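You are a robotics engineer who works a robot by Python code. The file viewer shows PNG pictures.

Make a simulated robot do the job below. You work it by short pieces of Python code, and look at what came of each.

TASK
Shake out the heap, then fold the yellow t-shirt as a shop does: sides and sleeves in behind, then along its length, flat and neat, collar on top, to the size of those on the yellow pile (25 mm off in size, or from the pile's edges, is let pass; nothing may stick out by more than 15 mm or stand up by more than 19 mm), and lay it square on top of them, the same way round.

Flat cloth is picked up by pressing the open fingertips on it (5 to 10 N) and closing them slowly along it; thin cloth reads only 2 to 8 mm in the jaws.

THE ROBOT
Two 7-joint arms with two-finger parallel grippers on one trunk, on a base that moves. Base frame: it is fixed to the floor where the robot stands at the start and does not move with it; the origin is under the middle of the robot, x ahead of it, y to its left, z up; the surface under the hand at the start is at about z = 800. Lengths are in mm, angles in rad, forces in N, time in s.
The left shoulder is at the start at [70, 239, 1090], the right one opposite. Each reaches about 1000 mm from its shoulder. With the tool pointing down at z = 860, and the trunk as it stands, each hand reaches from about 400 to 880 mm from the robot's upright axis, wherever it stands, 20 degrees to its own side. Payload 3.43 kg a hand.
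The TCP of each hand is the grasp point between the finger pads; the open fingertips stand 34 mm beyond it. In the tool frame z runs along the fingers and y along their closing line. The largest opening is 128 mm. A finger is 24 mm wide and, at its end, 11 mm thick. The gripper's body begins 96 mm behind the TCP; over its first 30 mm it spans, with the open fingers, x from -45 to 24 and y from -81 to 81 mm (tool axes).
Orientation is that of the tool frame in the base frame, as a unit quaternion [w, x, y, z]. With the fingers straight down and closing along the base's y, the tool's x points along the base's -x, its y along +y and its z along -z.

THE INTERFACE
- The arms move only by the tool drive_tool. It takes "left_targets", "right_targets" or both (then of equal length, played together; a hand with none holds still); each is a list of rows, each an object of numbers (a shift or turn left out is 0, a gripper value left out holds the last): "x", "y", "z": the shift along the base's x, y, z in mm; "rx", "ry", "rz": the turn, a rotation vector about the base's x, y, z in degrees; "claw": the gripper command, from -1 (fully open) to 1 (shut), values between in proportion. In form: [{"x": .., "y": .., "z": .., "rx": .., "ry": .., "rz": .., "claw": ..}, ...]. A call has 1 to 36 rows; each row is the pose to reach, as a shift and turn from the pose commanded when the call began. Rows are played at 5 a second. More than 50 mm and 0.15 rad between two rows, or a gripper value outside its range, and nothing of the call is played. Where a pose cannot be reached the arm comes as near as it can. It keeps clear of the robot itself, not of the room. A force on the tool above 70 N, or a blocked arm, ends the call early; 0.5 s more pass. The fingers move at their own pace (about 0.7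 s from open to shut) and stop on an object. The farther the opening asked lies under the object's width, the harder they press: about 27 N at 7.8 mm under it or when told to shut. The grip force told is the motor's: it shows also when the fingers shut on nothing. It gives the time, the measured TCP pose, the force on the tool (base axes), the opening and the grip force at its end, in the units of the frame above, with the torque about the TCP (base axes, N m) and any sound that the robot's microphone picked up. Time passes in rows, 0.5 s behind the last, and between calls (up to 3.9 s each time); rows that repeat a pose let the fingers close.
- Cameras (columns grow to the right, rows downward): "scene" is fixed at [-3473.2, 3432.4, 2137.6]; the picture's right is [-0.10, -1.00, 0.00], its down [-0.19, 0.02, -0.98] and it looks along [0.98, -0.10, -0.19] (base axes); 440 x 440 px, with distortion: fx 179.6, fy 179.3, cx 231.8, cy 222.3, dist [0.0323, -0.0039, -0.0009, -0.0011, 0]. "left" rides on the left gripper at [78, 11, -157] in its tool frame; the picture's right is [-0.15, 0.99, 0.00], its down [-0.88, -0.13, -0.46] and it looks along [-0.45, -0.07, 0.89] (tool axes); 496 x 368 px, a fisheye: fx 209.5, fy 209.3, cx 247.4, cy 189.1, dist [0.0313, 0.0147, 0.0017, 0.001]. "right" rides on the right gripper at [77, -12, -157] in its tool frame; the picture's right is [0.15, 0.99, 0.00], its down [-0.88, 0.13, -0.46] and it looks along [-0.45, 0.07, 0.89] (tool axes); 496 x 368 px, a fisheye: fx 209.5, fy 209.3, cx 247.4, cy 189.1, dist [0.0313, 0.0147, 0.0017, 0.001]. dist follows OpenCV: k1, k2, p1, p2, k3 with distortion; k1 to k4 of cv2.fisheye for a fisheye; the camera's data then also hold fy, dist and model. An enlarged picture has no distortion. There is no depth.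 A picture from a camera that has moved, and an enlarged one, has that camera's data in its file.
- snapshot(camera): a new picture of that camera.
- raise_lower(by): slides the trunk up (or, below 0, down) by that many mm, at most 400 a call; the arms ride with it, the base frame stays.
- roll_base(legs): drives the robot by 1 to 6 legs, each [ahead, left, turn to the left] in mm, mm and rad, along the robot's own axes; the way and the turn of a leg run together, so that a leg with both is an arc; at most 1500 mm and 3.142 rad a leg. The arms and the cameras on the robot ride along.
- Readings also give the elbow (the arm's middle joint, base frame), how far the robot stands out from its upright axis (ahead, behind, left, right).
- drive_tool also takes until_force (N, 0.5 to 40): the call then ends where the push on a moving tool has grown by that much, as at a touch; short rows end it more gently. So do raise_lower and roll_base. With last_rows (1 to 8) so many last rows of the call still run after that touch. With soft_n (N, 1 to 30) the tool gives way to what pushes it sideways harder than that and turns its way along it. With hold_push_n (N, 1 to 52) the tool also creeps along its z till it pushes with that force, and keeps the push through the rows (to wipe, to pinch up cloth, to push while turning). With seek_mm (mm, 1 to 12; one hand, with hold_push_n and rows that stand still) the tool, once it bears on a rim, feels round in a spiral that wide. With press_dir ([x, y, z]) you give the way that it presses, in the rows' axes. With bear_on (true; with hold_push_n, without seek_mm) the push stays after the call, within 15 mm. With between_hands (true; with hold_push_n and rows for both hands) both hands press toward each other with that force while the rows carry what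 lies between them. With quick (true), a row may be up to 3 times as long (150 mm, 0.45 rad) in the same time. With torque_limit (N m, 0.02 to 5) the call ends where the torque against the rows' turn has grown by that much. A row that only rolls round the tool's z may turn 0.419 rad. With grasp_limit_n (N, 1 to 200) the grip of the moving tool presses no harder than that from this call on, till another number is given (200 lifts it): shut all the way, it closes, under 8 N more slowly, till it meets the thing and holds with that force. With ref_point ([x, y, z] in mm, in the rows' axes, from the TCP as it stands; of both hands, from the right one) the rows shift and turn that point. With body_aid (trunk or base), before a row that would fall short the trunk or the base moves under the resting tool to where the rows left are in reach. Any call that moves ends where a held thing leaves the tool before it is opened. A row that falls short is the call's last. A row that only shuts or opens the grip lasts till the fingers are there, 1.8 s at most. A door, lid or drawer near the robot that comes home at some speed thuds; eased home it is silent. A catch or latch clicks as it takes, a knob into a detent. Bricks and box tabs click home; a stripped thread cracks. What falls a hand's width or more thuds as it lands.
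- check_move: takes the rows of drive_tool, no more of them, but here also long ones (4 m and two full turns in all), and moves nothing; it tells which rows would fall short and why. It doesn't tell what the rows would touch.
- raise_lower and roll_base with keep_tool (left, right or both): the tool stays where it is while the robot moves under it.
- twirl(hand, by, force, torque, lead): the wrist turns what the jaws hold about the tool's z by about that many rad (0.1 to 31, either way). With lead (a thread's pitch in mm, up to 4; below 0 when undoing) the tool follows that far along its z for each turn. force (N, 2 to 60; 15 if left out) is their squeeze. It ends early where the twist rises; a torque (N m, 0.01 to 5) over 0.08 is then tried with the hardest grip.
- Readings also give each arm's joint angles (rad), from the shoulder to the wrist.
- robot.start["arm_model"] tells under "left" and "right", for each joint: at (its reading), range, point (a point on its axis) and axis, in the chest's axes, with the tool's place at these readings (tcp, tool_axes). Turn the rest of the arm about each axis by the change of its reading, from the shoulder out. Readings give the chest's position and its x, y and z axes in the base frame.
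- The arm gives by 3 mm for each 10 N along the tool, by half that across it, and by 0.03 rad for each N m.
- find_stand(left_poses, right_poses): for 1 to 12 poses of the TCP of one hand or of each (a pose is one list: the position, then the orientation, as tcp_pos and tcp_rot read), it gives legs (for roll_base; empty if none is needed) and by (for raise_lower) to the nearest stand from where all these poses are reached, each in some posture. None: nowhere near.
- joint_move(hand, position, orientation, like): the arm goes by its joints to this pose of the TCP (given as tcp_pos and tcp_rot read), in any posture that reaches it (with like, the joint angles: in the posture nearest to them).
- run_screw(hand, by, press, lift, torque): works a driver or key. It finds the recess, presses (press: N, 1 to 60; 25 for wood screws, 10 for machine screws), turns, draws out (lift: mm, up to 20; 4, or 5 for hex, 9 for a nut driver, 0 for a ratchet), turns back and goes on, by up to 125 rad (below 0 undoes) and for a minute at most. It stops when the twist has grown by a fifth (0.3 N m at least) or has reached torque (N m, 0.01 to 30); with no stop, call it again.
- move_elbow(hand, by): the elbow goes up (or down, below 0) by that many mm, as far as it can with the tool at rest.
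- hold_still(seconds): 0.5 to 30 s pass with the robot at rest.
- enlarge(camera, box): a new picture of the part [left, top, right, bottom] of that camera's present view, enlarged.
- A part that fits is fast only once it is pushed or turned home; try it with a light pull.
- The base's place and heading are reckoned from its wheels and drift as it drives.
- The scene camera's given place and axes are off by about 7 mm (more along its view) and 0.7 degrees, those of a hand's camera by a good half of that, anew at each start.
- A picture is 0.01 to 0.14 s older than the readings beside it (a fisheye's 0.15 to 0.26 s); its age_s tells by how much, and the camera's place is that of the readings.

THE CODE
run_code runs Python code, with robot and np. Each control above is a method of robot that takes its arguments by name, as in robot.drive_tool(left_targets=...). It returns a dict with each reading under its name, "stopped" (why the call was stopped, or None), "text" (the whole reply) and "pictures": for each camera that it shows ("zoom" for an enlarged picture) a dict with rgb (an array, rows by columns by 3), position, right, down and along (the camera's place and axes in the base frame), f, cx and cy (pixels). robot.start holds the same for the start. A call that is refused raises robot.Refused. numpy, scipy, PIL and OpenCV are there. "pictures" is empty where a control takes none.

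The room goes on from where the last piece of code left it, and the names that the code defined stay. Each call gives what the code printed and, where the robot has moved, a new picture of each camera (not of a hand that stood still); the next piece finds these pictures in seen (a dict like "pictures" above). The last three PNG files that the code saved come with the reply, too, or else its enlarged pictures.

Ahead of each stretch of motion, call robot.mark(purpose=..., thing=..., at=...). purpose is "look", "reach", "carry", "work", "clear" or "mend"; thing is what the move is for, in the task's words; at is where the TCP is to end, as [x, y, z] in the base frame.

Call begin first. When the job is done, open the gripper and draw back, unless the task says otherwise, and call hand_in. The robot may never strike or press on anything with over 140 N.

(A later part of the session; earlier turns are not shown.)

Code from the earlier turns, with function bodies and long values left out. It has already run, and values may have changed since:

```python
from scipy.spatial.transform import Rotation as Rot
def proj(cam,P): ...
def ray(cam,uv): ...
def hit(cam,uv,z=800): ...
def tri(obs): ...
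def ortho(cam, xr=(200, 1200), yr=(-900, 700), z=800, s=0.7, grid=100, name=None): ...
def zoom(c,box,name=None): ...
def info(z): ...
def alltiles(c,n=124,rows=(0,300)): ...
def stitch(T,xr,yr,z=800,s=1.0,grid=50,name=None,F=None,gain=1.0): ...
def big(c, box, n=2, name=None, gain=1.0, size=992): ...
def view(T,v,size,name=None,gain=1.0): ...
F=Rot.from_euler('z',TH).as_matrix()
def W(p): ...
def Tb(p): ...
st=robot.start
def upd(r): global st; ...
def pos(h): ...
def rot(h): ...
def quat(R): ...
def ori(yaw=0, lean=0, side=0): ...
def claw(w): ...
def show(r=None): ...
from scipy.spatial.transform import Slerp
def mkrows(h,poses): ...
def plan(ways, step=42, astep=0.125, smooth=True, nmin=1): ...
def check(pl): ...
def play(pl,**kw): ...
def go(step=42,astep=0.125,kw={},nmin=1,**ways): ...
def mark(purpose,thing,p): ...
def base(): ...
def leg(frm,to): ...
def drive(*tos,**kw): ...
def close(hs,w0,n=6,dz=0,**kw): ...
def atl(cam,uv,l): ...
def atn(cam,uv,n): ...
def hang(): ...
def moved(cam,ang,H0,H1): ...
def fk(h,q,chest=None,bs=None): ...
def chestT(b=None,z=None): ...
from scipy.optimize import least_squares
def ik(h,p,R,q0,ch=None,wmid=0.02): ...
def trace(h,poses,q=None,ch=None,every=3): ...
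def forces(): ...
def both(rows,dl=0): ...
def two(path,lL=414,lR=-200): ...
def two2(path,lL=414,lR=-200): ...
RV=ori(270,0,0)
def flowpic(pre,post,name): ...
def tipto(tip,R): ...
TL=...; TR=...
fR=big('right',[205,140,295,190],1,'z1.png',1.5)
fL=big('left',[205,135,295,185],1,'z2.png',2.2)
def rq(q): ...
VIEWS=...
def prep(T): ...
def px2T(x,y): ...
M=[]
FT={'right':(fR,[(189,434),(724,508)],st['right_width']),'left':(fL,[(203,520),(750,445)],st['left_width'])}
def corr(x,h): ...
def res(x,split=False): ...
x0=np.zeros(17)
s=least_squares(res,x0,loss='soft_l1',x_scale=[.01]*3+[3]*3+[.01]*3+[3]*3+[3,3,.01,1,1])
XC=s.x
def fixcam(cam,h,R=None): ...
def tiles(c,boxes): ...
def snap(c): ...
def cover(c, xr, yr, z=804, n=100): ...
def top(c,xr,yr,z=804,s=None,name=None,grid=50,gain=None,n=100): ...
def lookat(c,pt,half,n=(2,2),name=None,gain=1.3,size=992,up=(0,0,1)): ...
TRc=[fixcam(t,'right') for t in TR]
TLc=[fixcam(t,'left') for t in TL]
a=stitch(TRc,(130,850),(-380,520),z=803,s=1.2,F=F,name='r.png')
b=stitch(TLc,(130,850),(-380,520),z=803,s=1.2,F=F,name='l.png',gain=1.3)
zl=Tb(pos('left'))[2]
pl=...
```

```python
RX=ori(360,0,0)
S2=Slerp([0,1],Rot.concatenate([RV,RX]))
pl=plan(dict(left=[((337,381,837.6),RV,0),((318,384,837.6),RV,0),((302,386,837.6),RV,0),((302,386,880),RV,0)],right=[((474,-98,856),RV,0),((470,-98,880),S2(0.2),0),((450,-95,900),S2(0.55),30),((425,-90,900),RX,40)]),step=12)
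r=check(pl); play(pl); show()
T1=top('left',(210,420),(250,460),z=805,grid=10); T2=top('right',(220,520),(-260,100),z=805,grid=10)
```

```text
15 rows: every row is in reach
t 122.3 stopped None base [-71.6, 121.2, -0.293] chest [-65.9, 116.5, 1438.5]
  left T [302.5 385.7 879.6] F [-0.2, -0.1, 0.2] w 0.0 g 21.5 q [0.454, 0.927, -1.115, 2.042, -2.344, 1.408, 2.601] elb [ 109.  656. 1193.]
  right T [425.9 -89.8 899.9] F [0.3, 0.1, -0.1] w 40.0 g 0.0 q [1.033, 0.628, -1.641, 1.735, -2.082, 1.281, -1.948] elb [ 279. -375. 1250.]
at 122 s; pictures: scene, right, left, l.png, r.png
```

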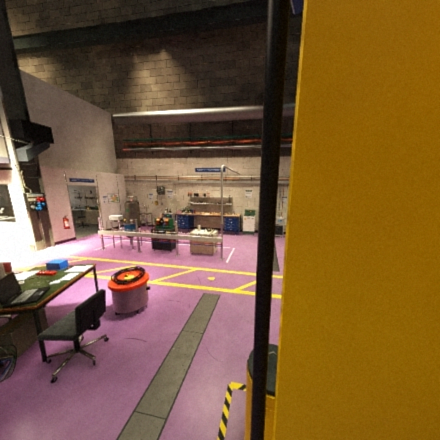

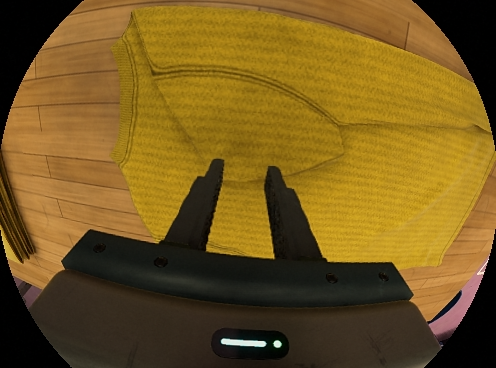

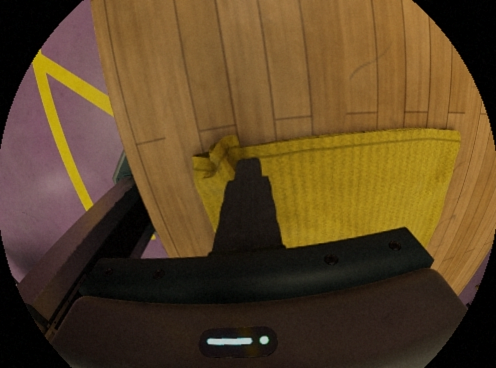

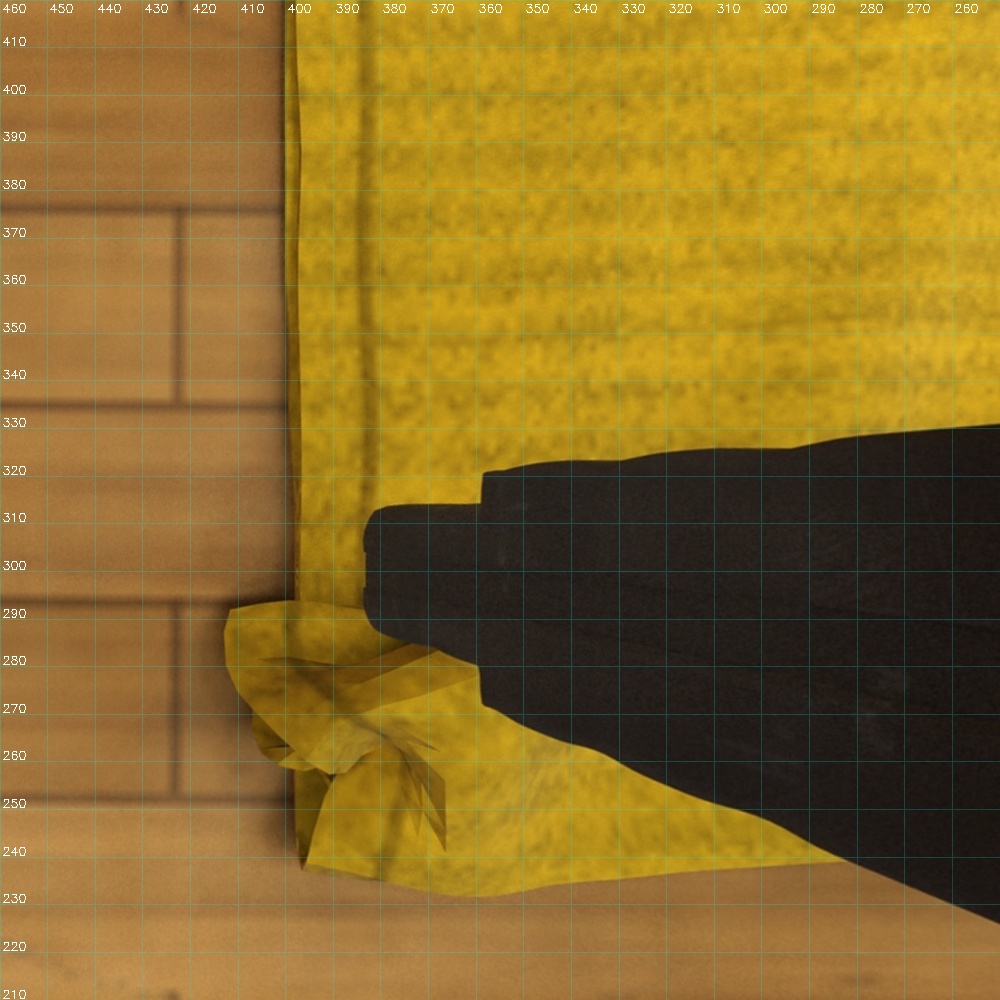

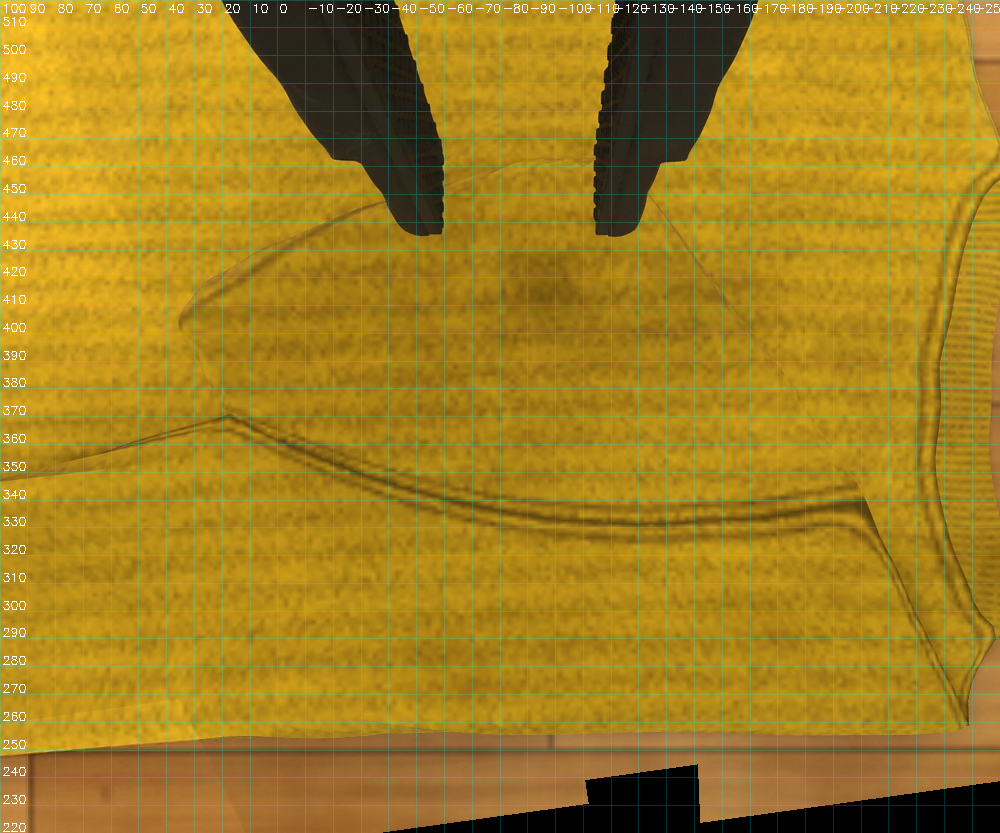

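```python
c1=lookat('right',(280,330,810),(90,90),(1,1),'z1.png',1.2)
c2=lookat('left',(270,380,810),(55,55),(1,1),'z2.png',1.6,up=(1,0,0))
c3=lookat('right',(400,-20,810),(130,130),(2,2),'z3.png',1.3,up=(1,0,0))
V_R3=T2;V_L3=T1
```

```text
at 122 s; pictures: z1.png, z2.png, z3.png
```

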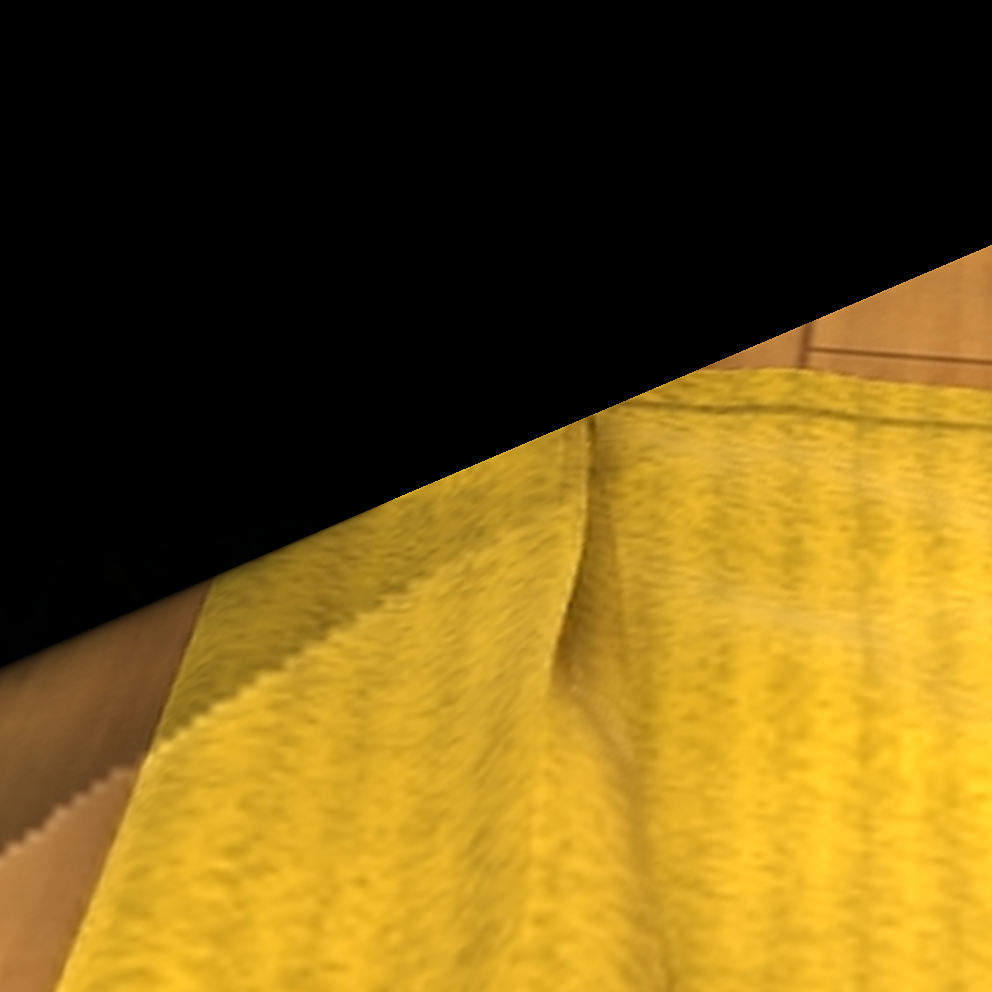

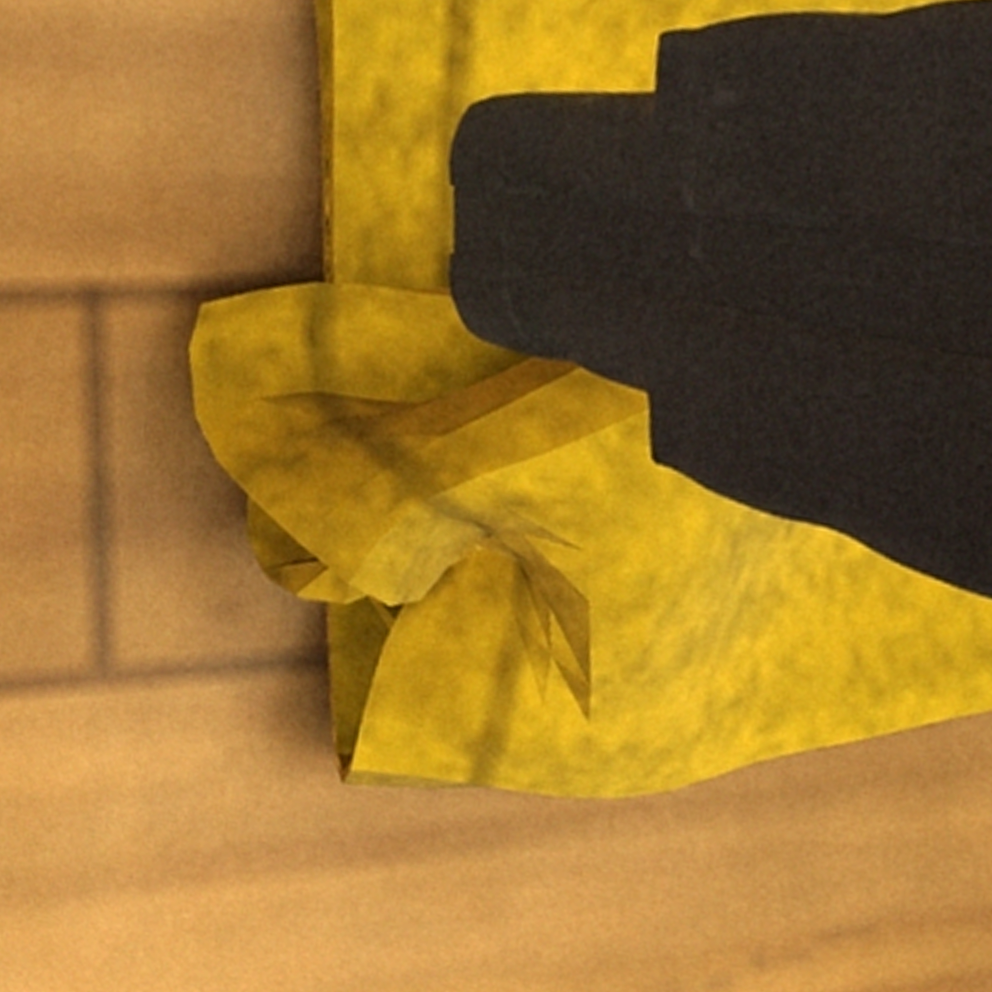

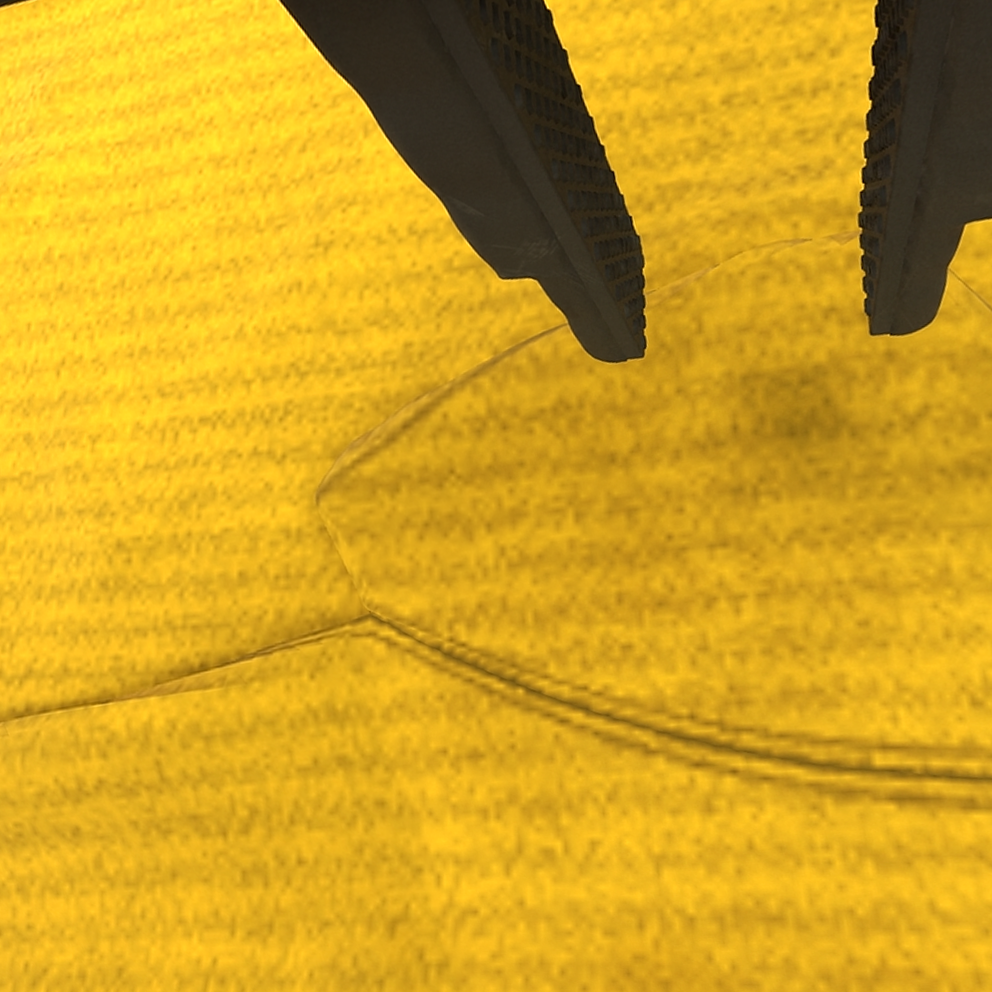

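```python
mark('mend','smooth the near flap and sleeve of the yellow t-shirt',(263,391,838))
pl=plan(dict(left=[((266,391,880),RV,42),((263,391,868),RV,40),((263,391,848),RV,38)],right=[((310,-105,885),RX,36),((290,-105,868),RX,36),((288,-105,850),RX,36)]),step=22)
r=check(pl); play(pl); show()
T1=top('left',(210,340),(320,450),z=805,grid=10)
```

```text
9 rows: every row is in reach
t 124.8 stopped None base [-71.6, 121.2, -0.293] chest [-66.9, 116.5, 1438.5]
  left T [263.1 391.5 848.5] F [-0.3, 0.1, 0.8] w 38.2 g 0.3 q [0.353, 0.944, -1.126, 2.047, -2.426, 1.342, 2.63] elb [  82.  661. 1186.]
  right T [ 287.3 -105.1  850.1] F [0.6, -0.1, 0.2] w 36.1 g 0.0 q [0.85, 0.738, -1.726, 1.997, -2.354, 1.258, -1.717] elb [ 217. -414. 1212.]
at 125 s; pictures: scene, right, left, l.png
```

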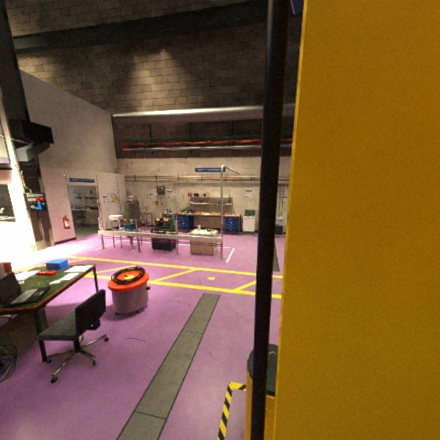

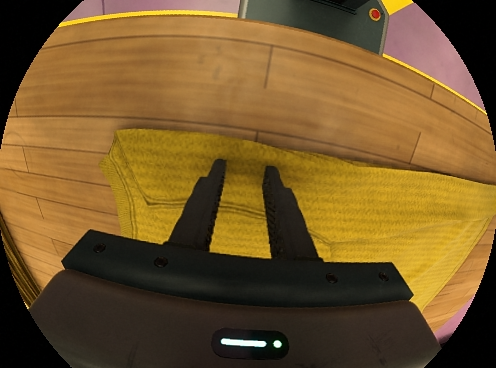

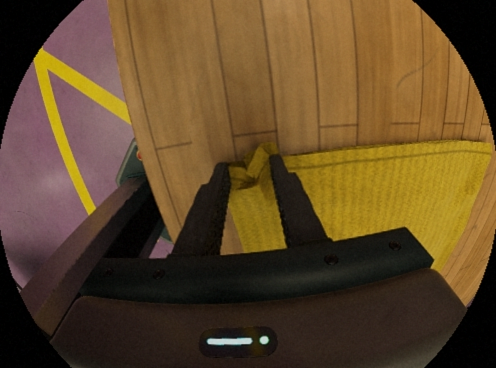

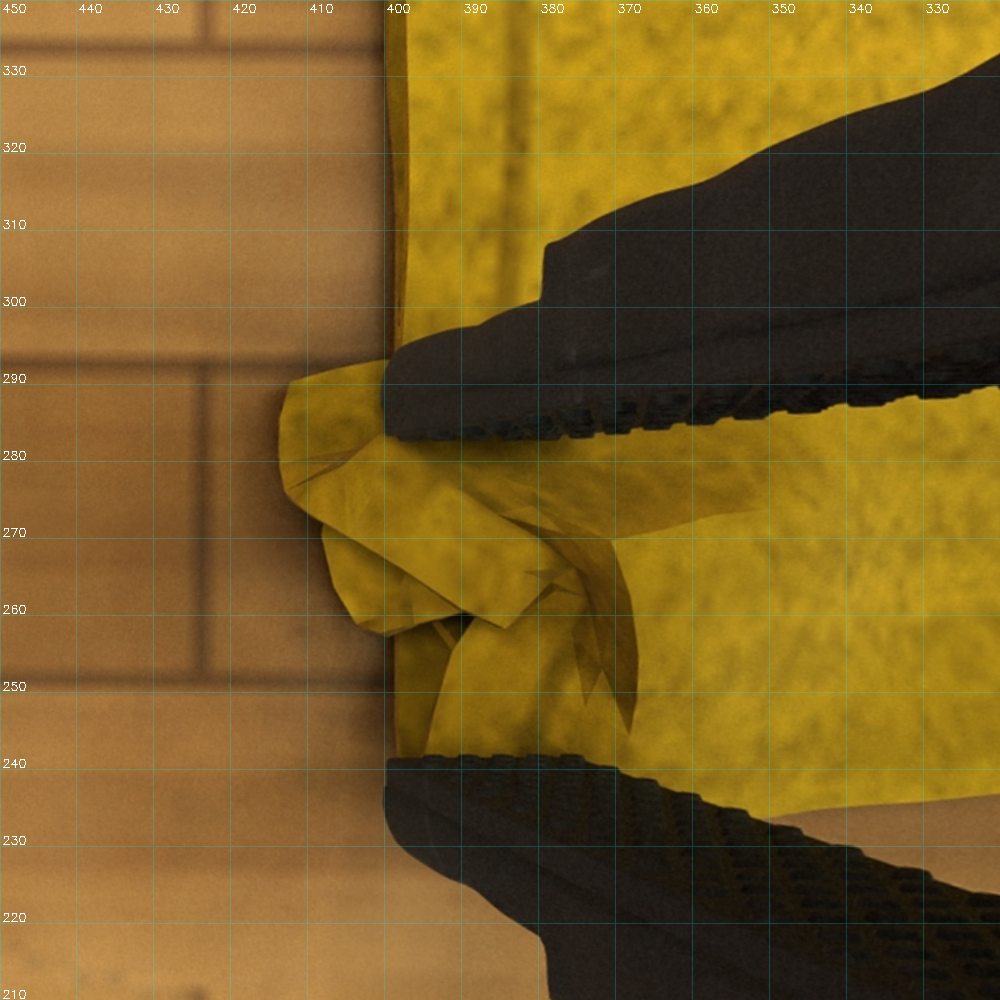

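```python
go(left=[((264.5,391,845),RV,33)],nmin=2)
go(left=[((264.5,391,830),RV,33)],step=3,kw=dict(until_force=5)); show()
def spread(h,w0,w1,dirn,n=8,dz=0,extra=(0,0,0)):
    rows=[]
    for i in range(1,n+1):
        w=w0+(w1-w0)*i/n; d=W(np.array(dirn,float)*(w-w0)/2+np.array(extra)*i/n)
        rows.append(dict(x=float(d[0]),y=float(d[1]),z=float(dz),claw=claw(w)))
    return rows
upd(robot.drive_tool(left_targets=spread('left',33,86,(1,0,0),9,dz=-0.3,extra=(0,-2,0)))); show()
T1=top('left',(210,400),(270,460),z=805,grid=10)
```

```text
STOPPED stopped in row 5 (left hand): the force on the tool changed by as much as was asked; the commanded pose now lies on the row's line, as far along as the tool got
t 127.1 stopped stopped in row 5 (left hand): the force on the tool changed by as much as was asked; the commanded pose now lies on the row's line, as far along as the tool got base [-71.6, 121.2, -0.293] chest [-66.8, 116.4, 1438.4]
  left T [264.7 390.8 841.2] F [-0.4, 0.1, 3.1] w 32.2 g 0.1 q [0.349, 0.934, -1.127, 2.026, -2.435, 1.332, 2.615] elb [  82.  657. 1182.]
  right T [ 287.3 -105.   850. ] F [0.7, 0.1, 0.3] w 36.1 g 0.1 q [0.85, 0.738, -1.726, 1.997, -2.354, 1.258, -1.717] elb [ 217. -414. 1211.]
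t 129.3 stopped None base [-71.6, 121.2, -0.293] chest [-67.1, 116.4, 1438.5]
  left T [289.7 388.5 840.6] F [-1.5, 0.8, 3.6] w 85.8 g 0.0 q [0.386, 0.902, -1.115, 1.97, -2.4, 1.34, 2.569] elb [  96.  649. 1177.]
  right T [ 287.2 -105.1  850.2] F [0.6, -0.1, 0.1] w 36.1 g 0.0 q [0.85, 0.738, -1.726, 1.997, -2.354, 1.258, -1.717] elb [ 217. -414. 1212.]
at 129 s; pictures: scene, left, l.png
```

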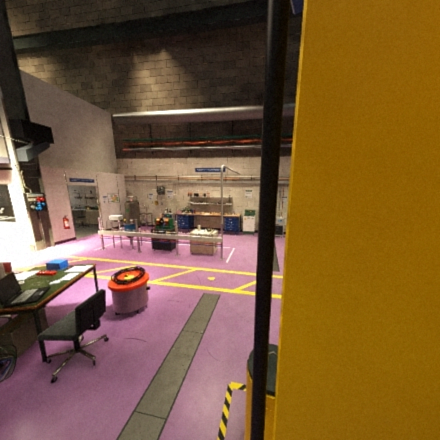

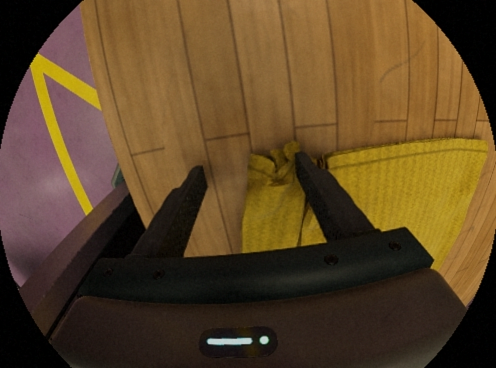

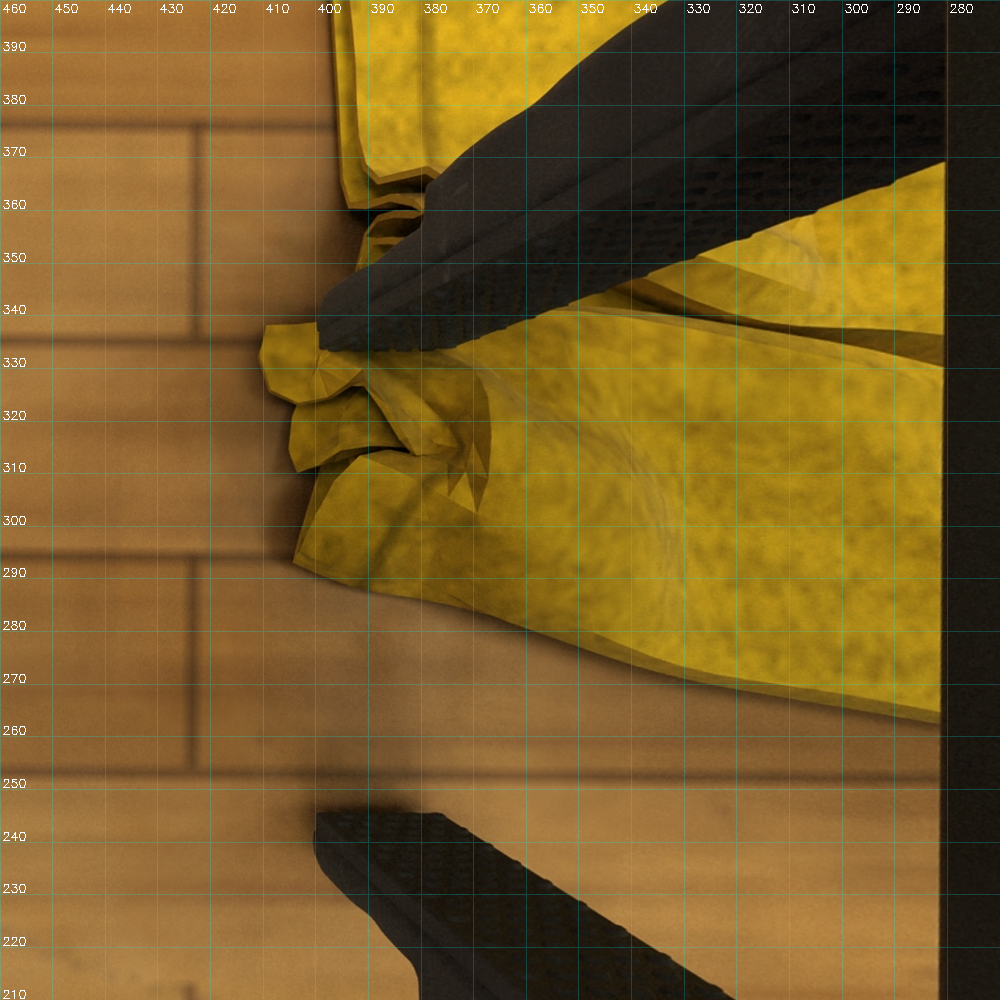

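```python
upd(robot.drive_tool(left_targets=spread('left',86,32,(1,0,0),7,dz=0,extra=(0,2,0)))); show()
T1=top('left',(210,400),(270,460),z=805,grid=10)
c2=lookat('left',(268,385,810),(45,45),(1,1),'z2.png',1.6,up=(1,0,0))
```

```text
t 131.8 stopped None base [-71.6, 121.2, -0.293] chest [-66.9, 116.4, 1438.5]
  left T [263.9 390.8 840.6] F [0.6, -0.1, 3.6] w 29.9 g 1.2 q [0.337, 0.932, -1.115, 2.026, -2.44, 1.335, 2.611] elb [  79.  657. 1180.]
  right T [ 287.2 -105.1  850.1] F [0.3, 0.1, 0.3] w 36.1 g 0.0 q [0.85, 0.738, -1.726, 1.997, -2.354, 1.258, -1.717] elb [ 217. -414. 1212.]
at 132 s; pictures: scene, left, l.png, z2.png
```

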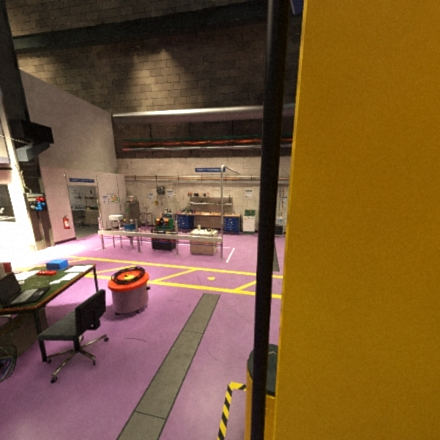

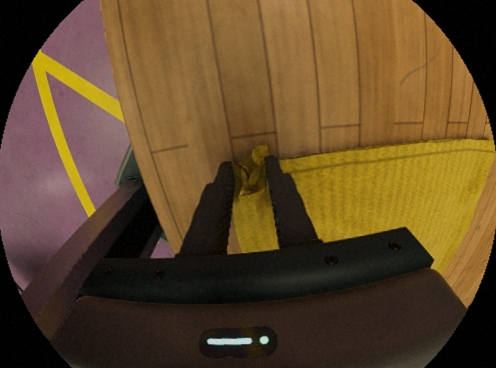

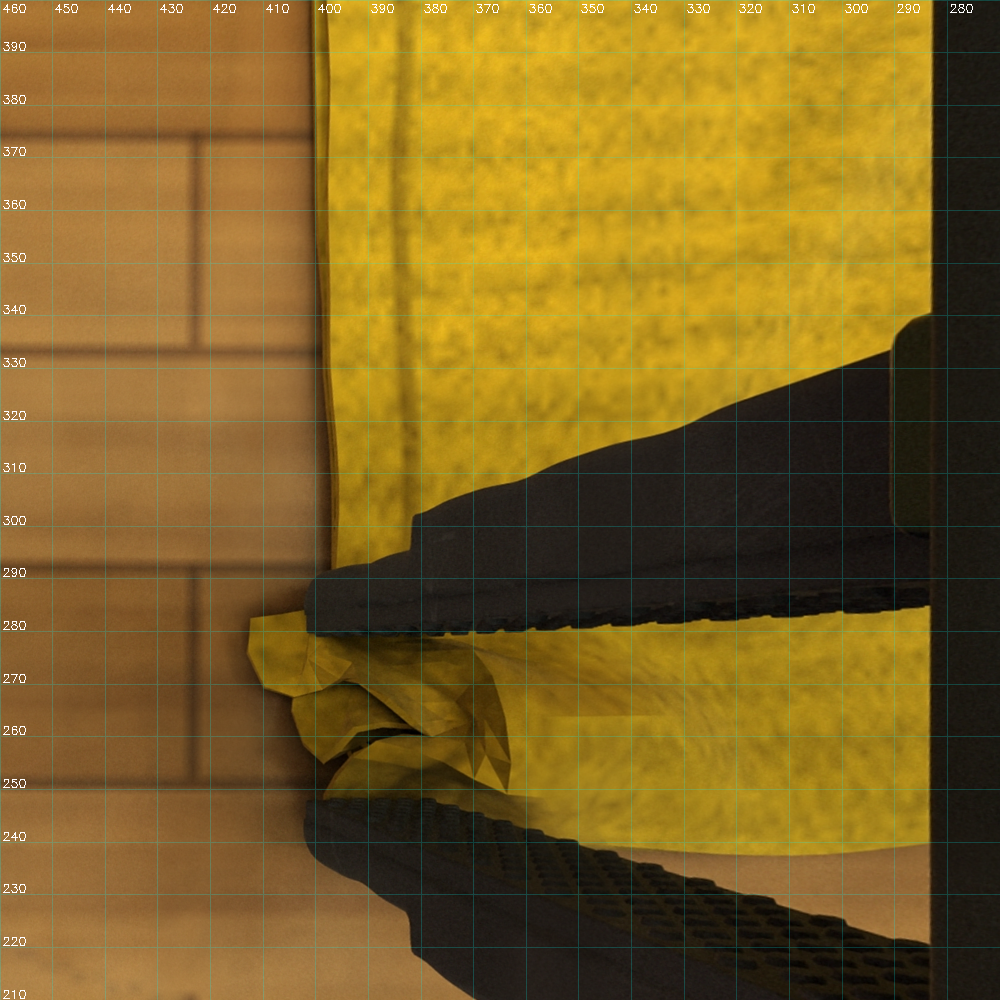

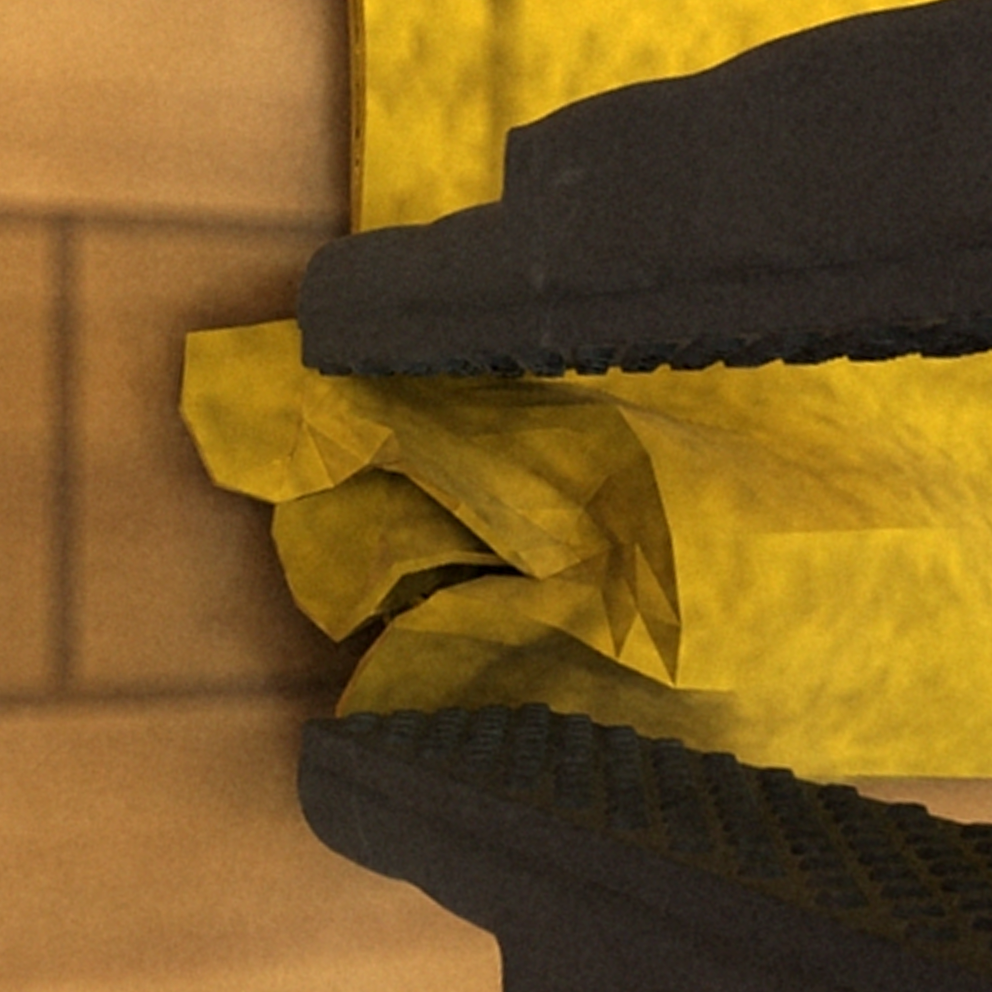

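```python
go(left=[((266,393,850),RV,36),((272,416,850),RV,32),((275,416,842),RV,28),((275,415.5,836),RV,28)],step=10); show()
c2=lookat('left',(272,400,806),(45,45),(1,1),'z2.png',1.6,up=(1,0,0))
go(right=[((288,-105,844),RX,36),((288,-105,830),RX,36)],step=3,kw=dict(until_force=3)); show()
pre=big('right',[130,90,370,260],2)
```

```text
t 133.4 stopped None base [-71.6, 121.2, -0.293] chest [-66.8, 116.5, 1438.9]
  left T [275.1 415.5 836.5] F [-0.6, 1.0, 2.8] w 26.9 g 0.0 q [0.354, 0.967, -1.119, 1.979, -2.398, 1.279, 2.557] elb [  80.  666. 1193.]
  right T [ 287.3 -105.1  850.2] F [0.4, 0.0, 0.4] w 36.1 g 0.0 q [0.85, 0.738, -1.726, 1.997, -2.354, 1.258, -1.717] elb [ 217. -414. 1212.]
STOPPED stopped in row 7 (right hand): the force on the tool changed by as much as was asked; the commanded pose now lies on the row's line, as far along as the tool got
t 135.3 stopped stopped in row 7 (right hand): the force on the tool changed by as much as was asked; the commanded pose now lies on the row's line, as far along as the tool got base [-71.6, 121.2, -0.293] chest [-66.9, 116.6, 1438.8]
  left T [275.  415.6 836.9] F [-0.4, 0.4, 1.2] w 26.9 g 0.2 q [0.354, 0.967, -1.117, 1.981, -2.398, 1.279, 2.557] elb [  80.  667. 1193.]
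  right T [ 287.6 -104.8  839.3] F [0.4, 0.3, 2.3] w 36.1 g 0.0 q [0.838, 0.728, -1.73, 1.967, -2.363, 1.239, -1.724] elb [ 216. -410. 1207.]
at 135 s; pictures: scene, right, left, z2.png
```

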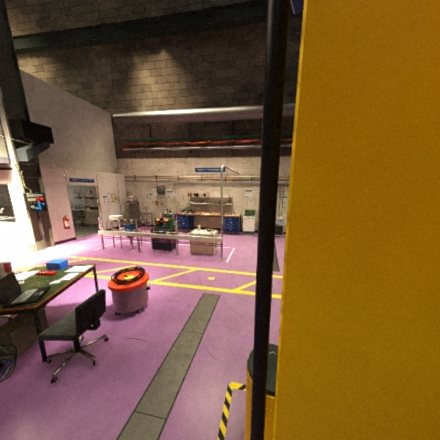

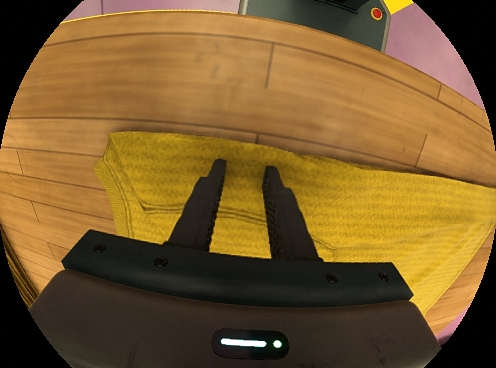

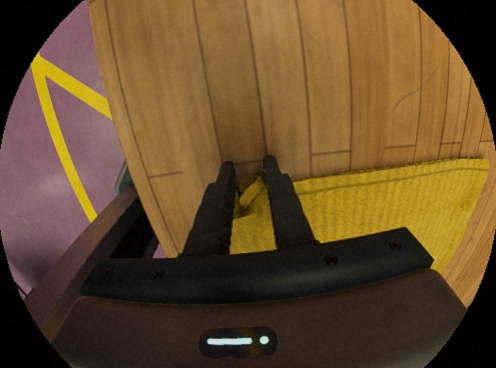

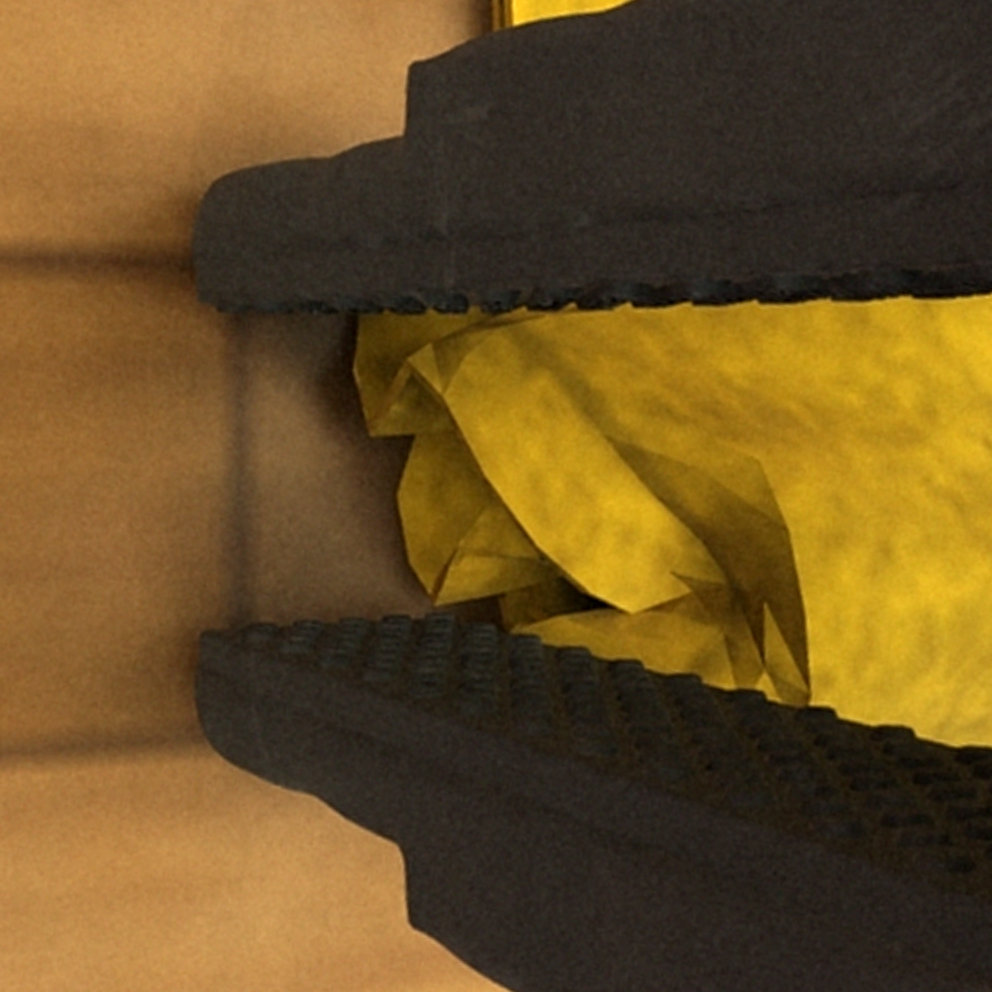

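```python
rowsL=spread('left',27,57,(1,0,0),6,dz=-0.5,extra=(0,0.5,0))
rowsR=[dict(z=0.3,claw=claw(w)) for w in (30,24,18,12,0,0)]
upd(robot.drive_tool(left_targets=rowsL,right_targets=rowsR)); show()
T1=top('left',(210,380),(290,460),z=805,grid=10)
post=big('right',[130,90,370,260],2,'z1.png',1.2); flowpic(pre,post,'z2.png')
```

```text
t 137.1 stopped None base [-71.6, 121.2, -0.293] chest [-66.8, 116.8, 1438.8]
  left T [290.  416.1 836.4] F [-0.5, 0.2, 0.7] w 56.8 g 0.1 q [0.377, 0.951, -1.108, 1.944, -2.37, 1.283, 2.525] elb [  88.  662. 1191.]
  right T [ 287.9 -104.3  839.4] F [0.4, 0.3, 1.6] w 3.2 g 3.8 q [0.838, 0.724, -1.73, 1.967, -2.367, 1.246, -1.723] elb [ 216. -409. 1206.]
at 137 s; pictures: scene, right, left, l.png, z1.png, z2.png
```

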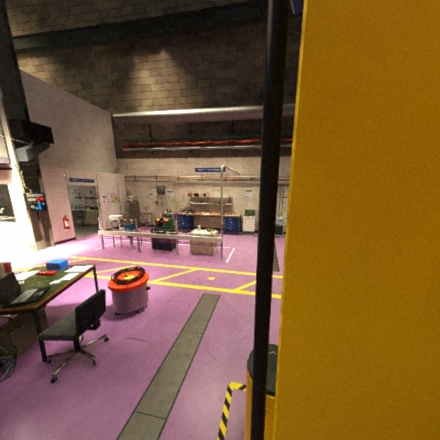

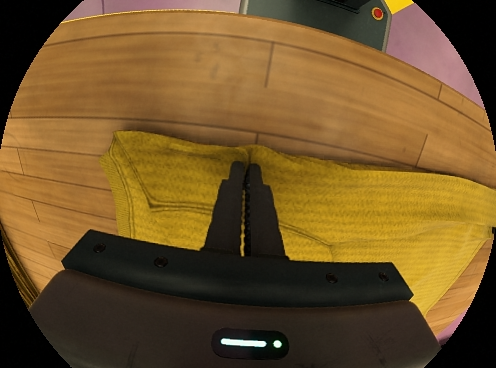

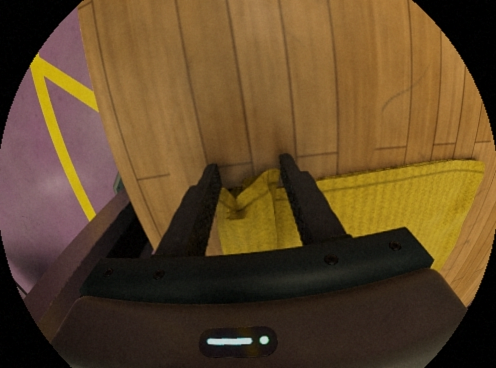

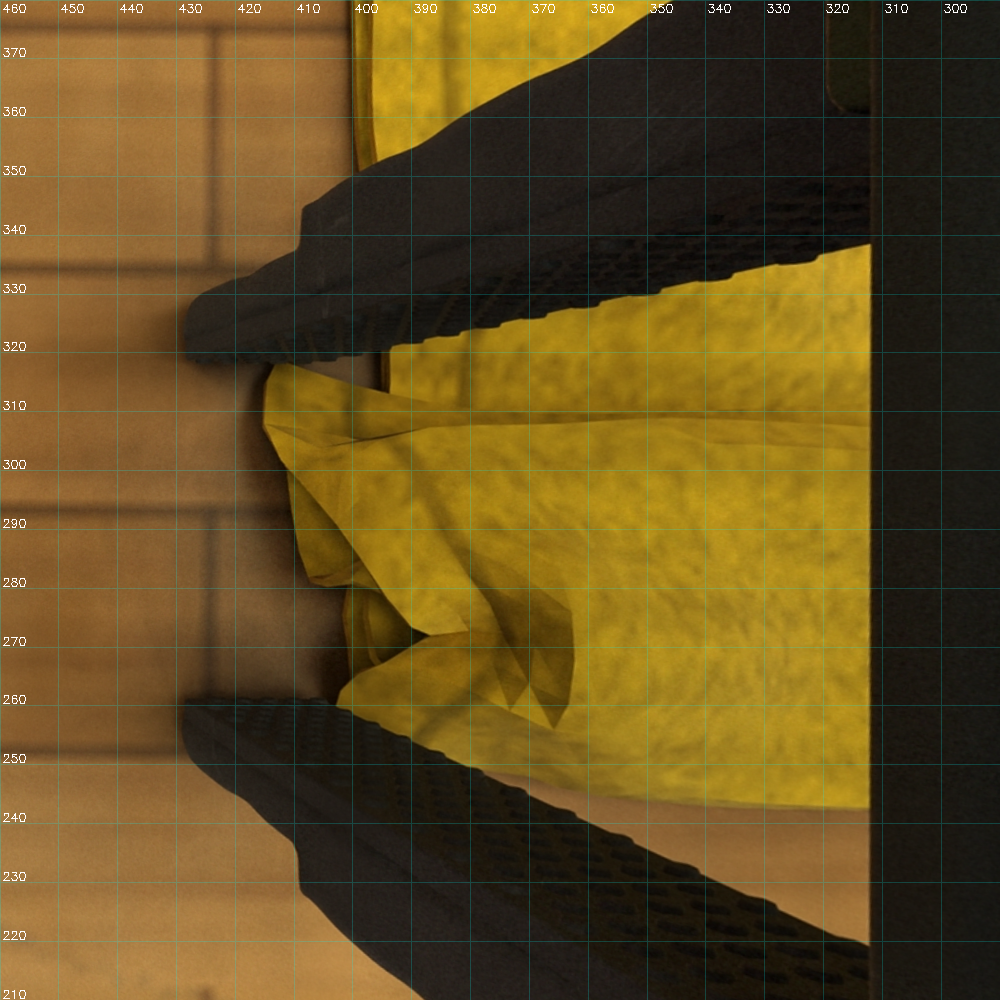

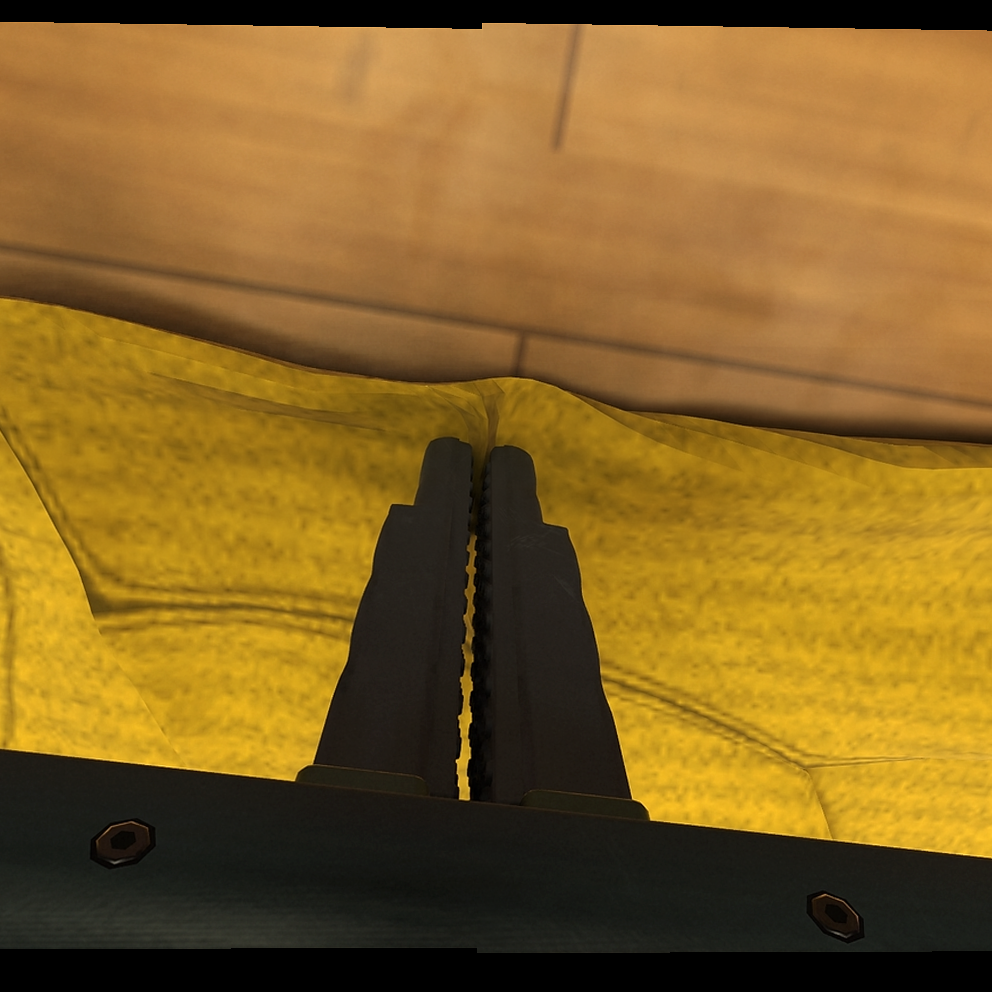

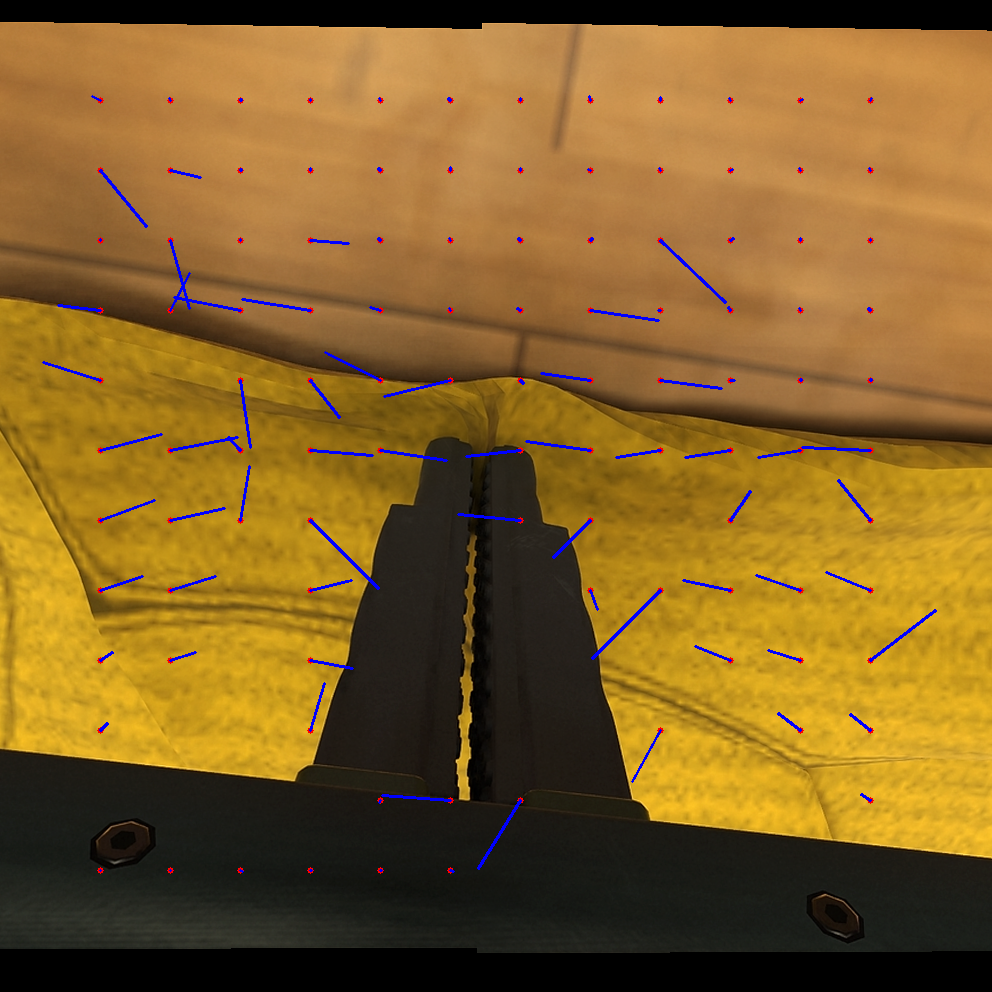

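```python
c2=lookat('left',(275,388,812),(35,35),(1,1),'z2.png',1.7,up=(1,0,0))
mark('work','move the near fold of the yellow t-shirt out to size',(246,-104,842))
go(right=[((284,-104,850),RX,0),((250,-104,850),RX,0),((246,-104,846),RX,0)],step=10); show()
T2=top('right',(180,520),(-300,200),z=805,grid=25)
```

```text
t 139.1 stopped None base [-71.6, 121.2, -0.293] chest [-66.8, 116.6, 1438.8]
  left T [290.  416.3 836.4] F [-0.5, 0.2, 0.7] w 56.8 g 0.1 q [0.377, 0.951, -1.11, 1.944, -2.372, 1.283, 2.525] elb [  88.  662. 1191.]
  right T [ 245.7 -104.6  845.8] F [1.1, 0.1, 0.3] w 3.0 g 3.7 q [0.792, 0.756, -1.751, 2.077, -2.456, 1.288, -1.637] elb [ 199. -419. 1200.]
at 139 s; pictures: scene, right, z2.png, r.png
```

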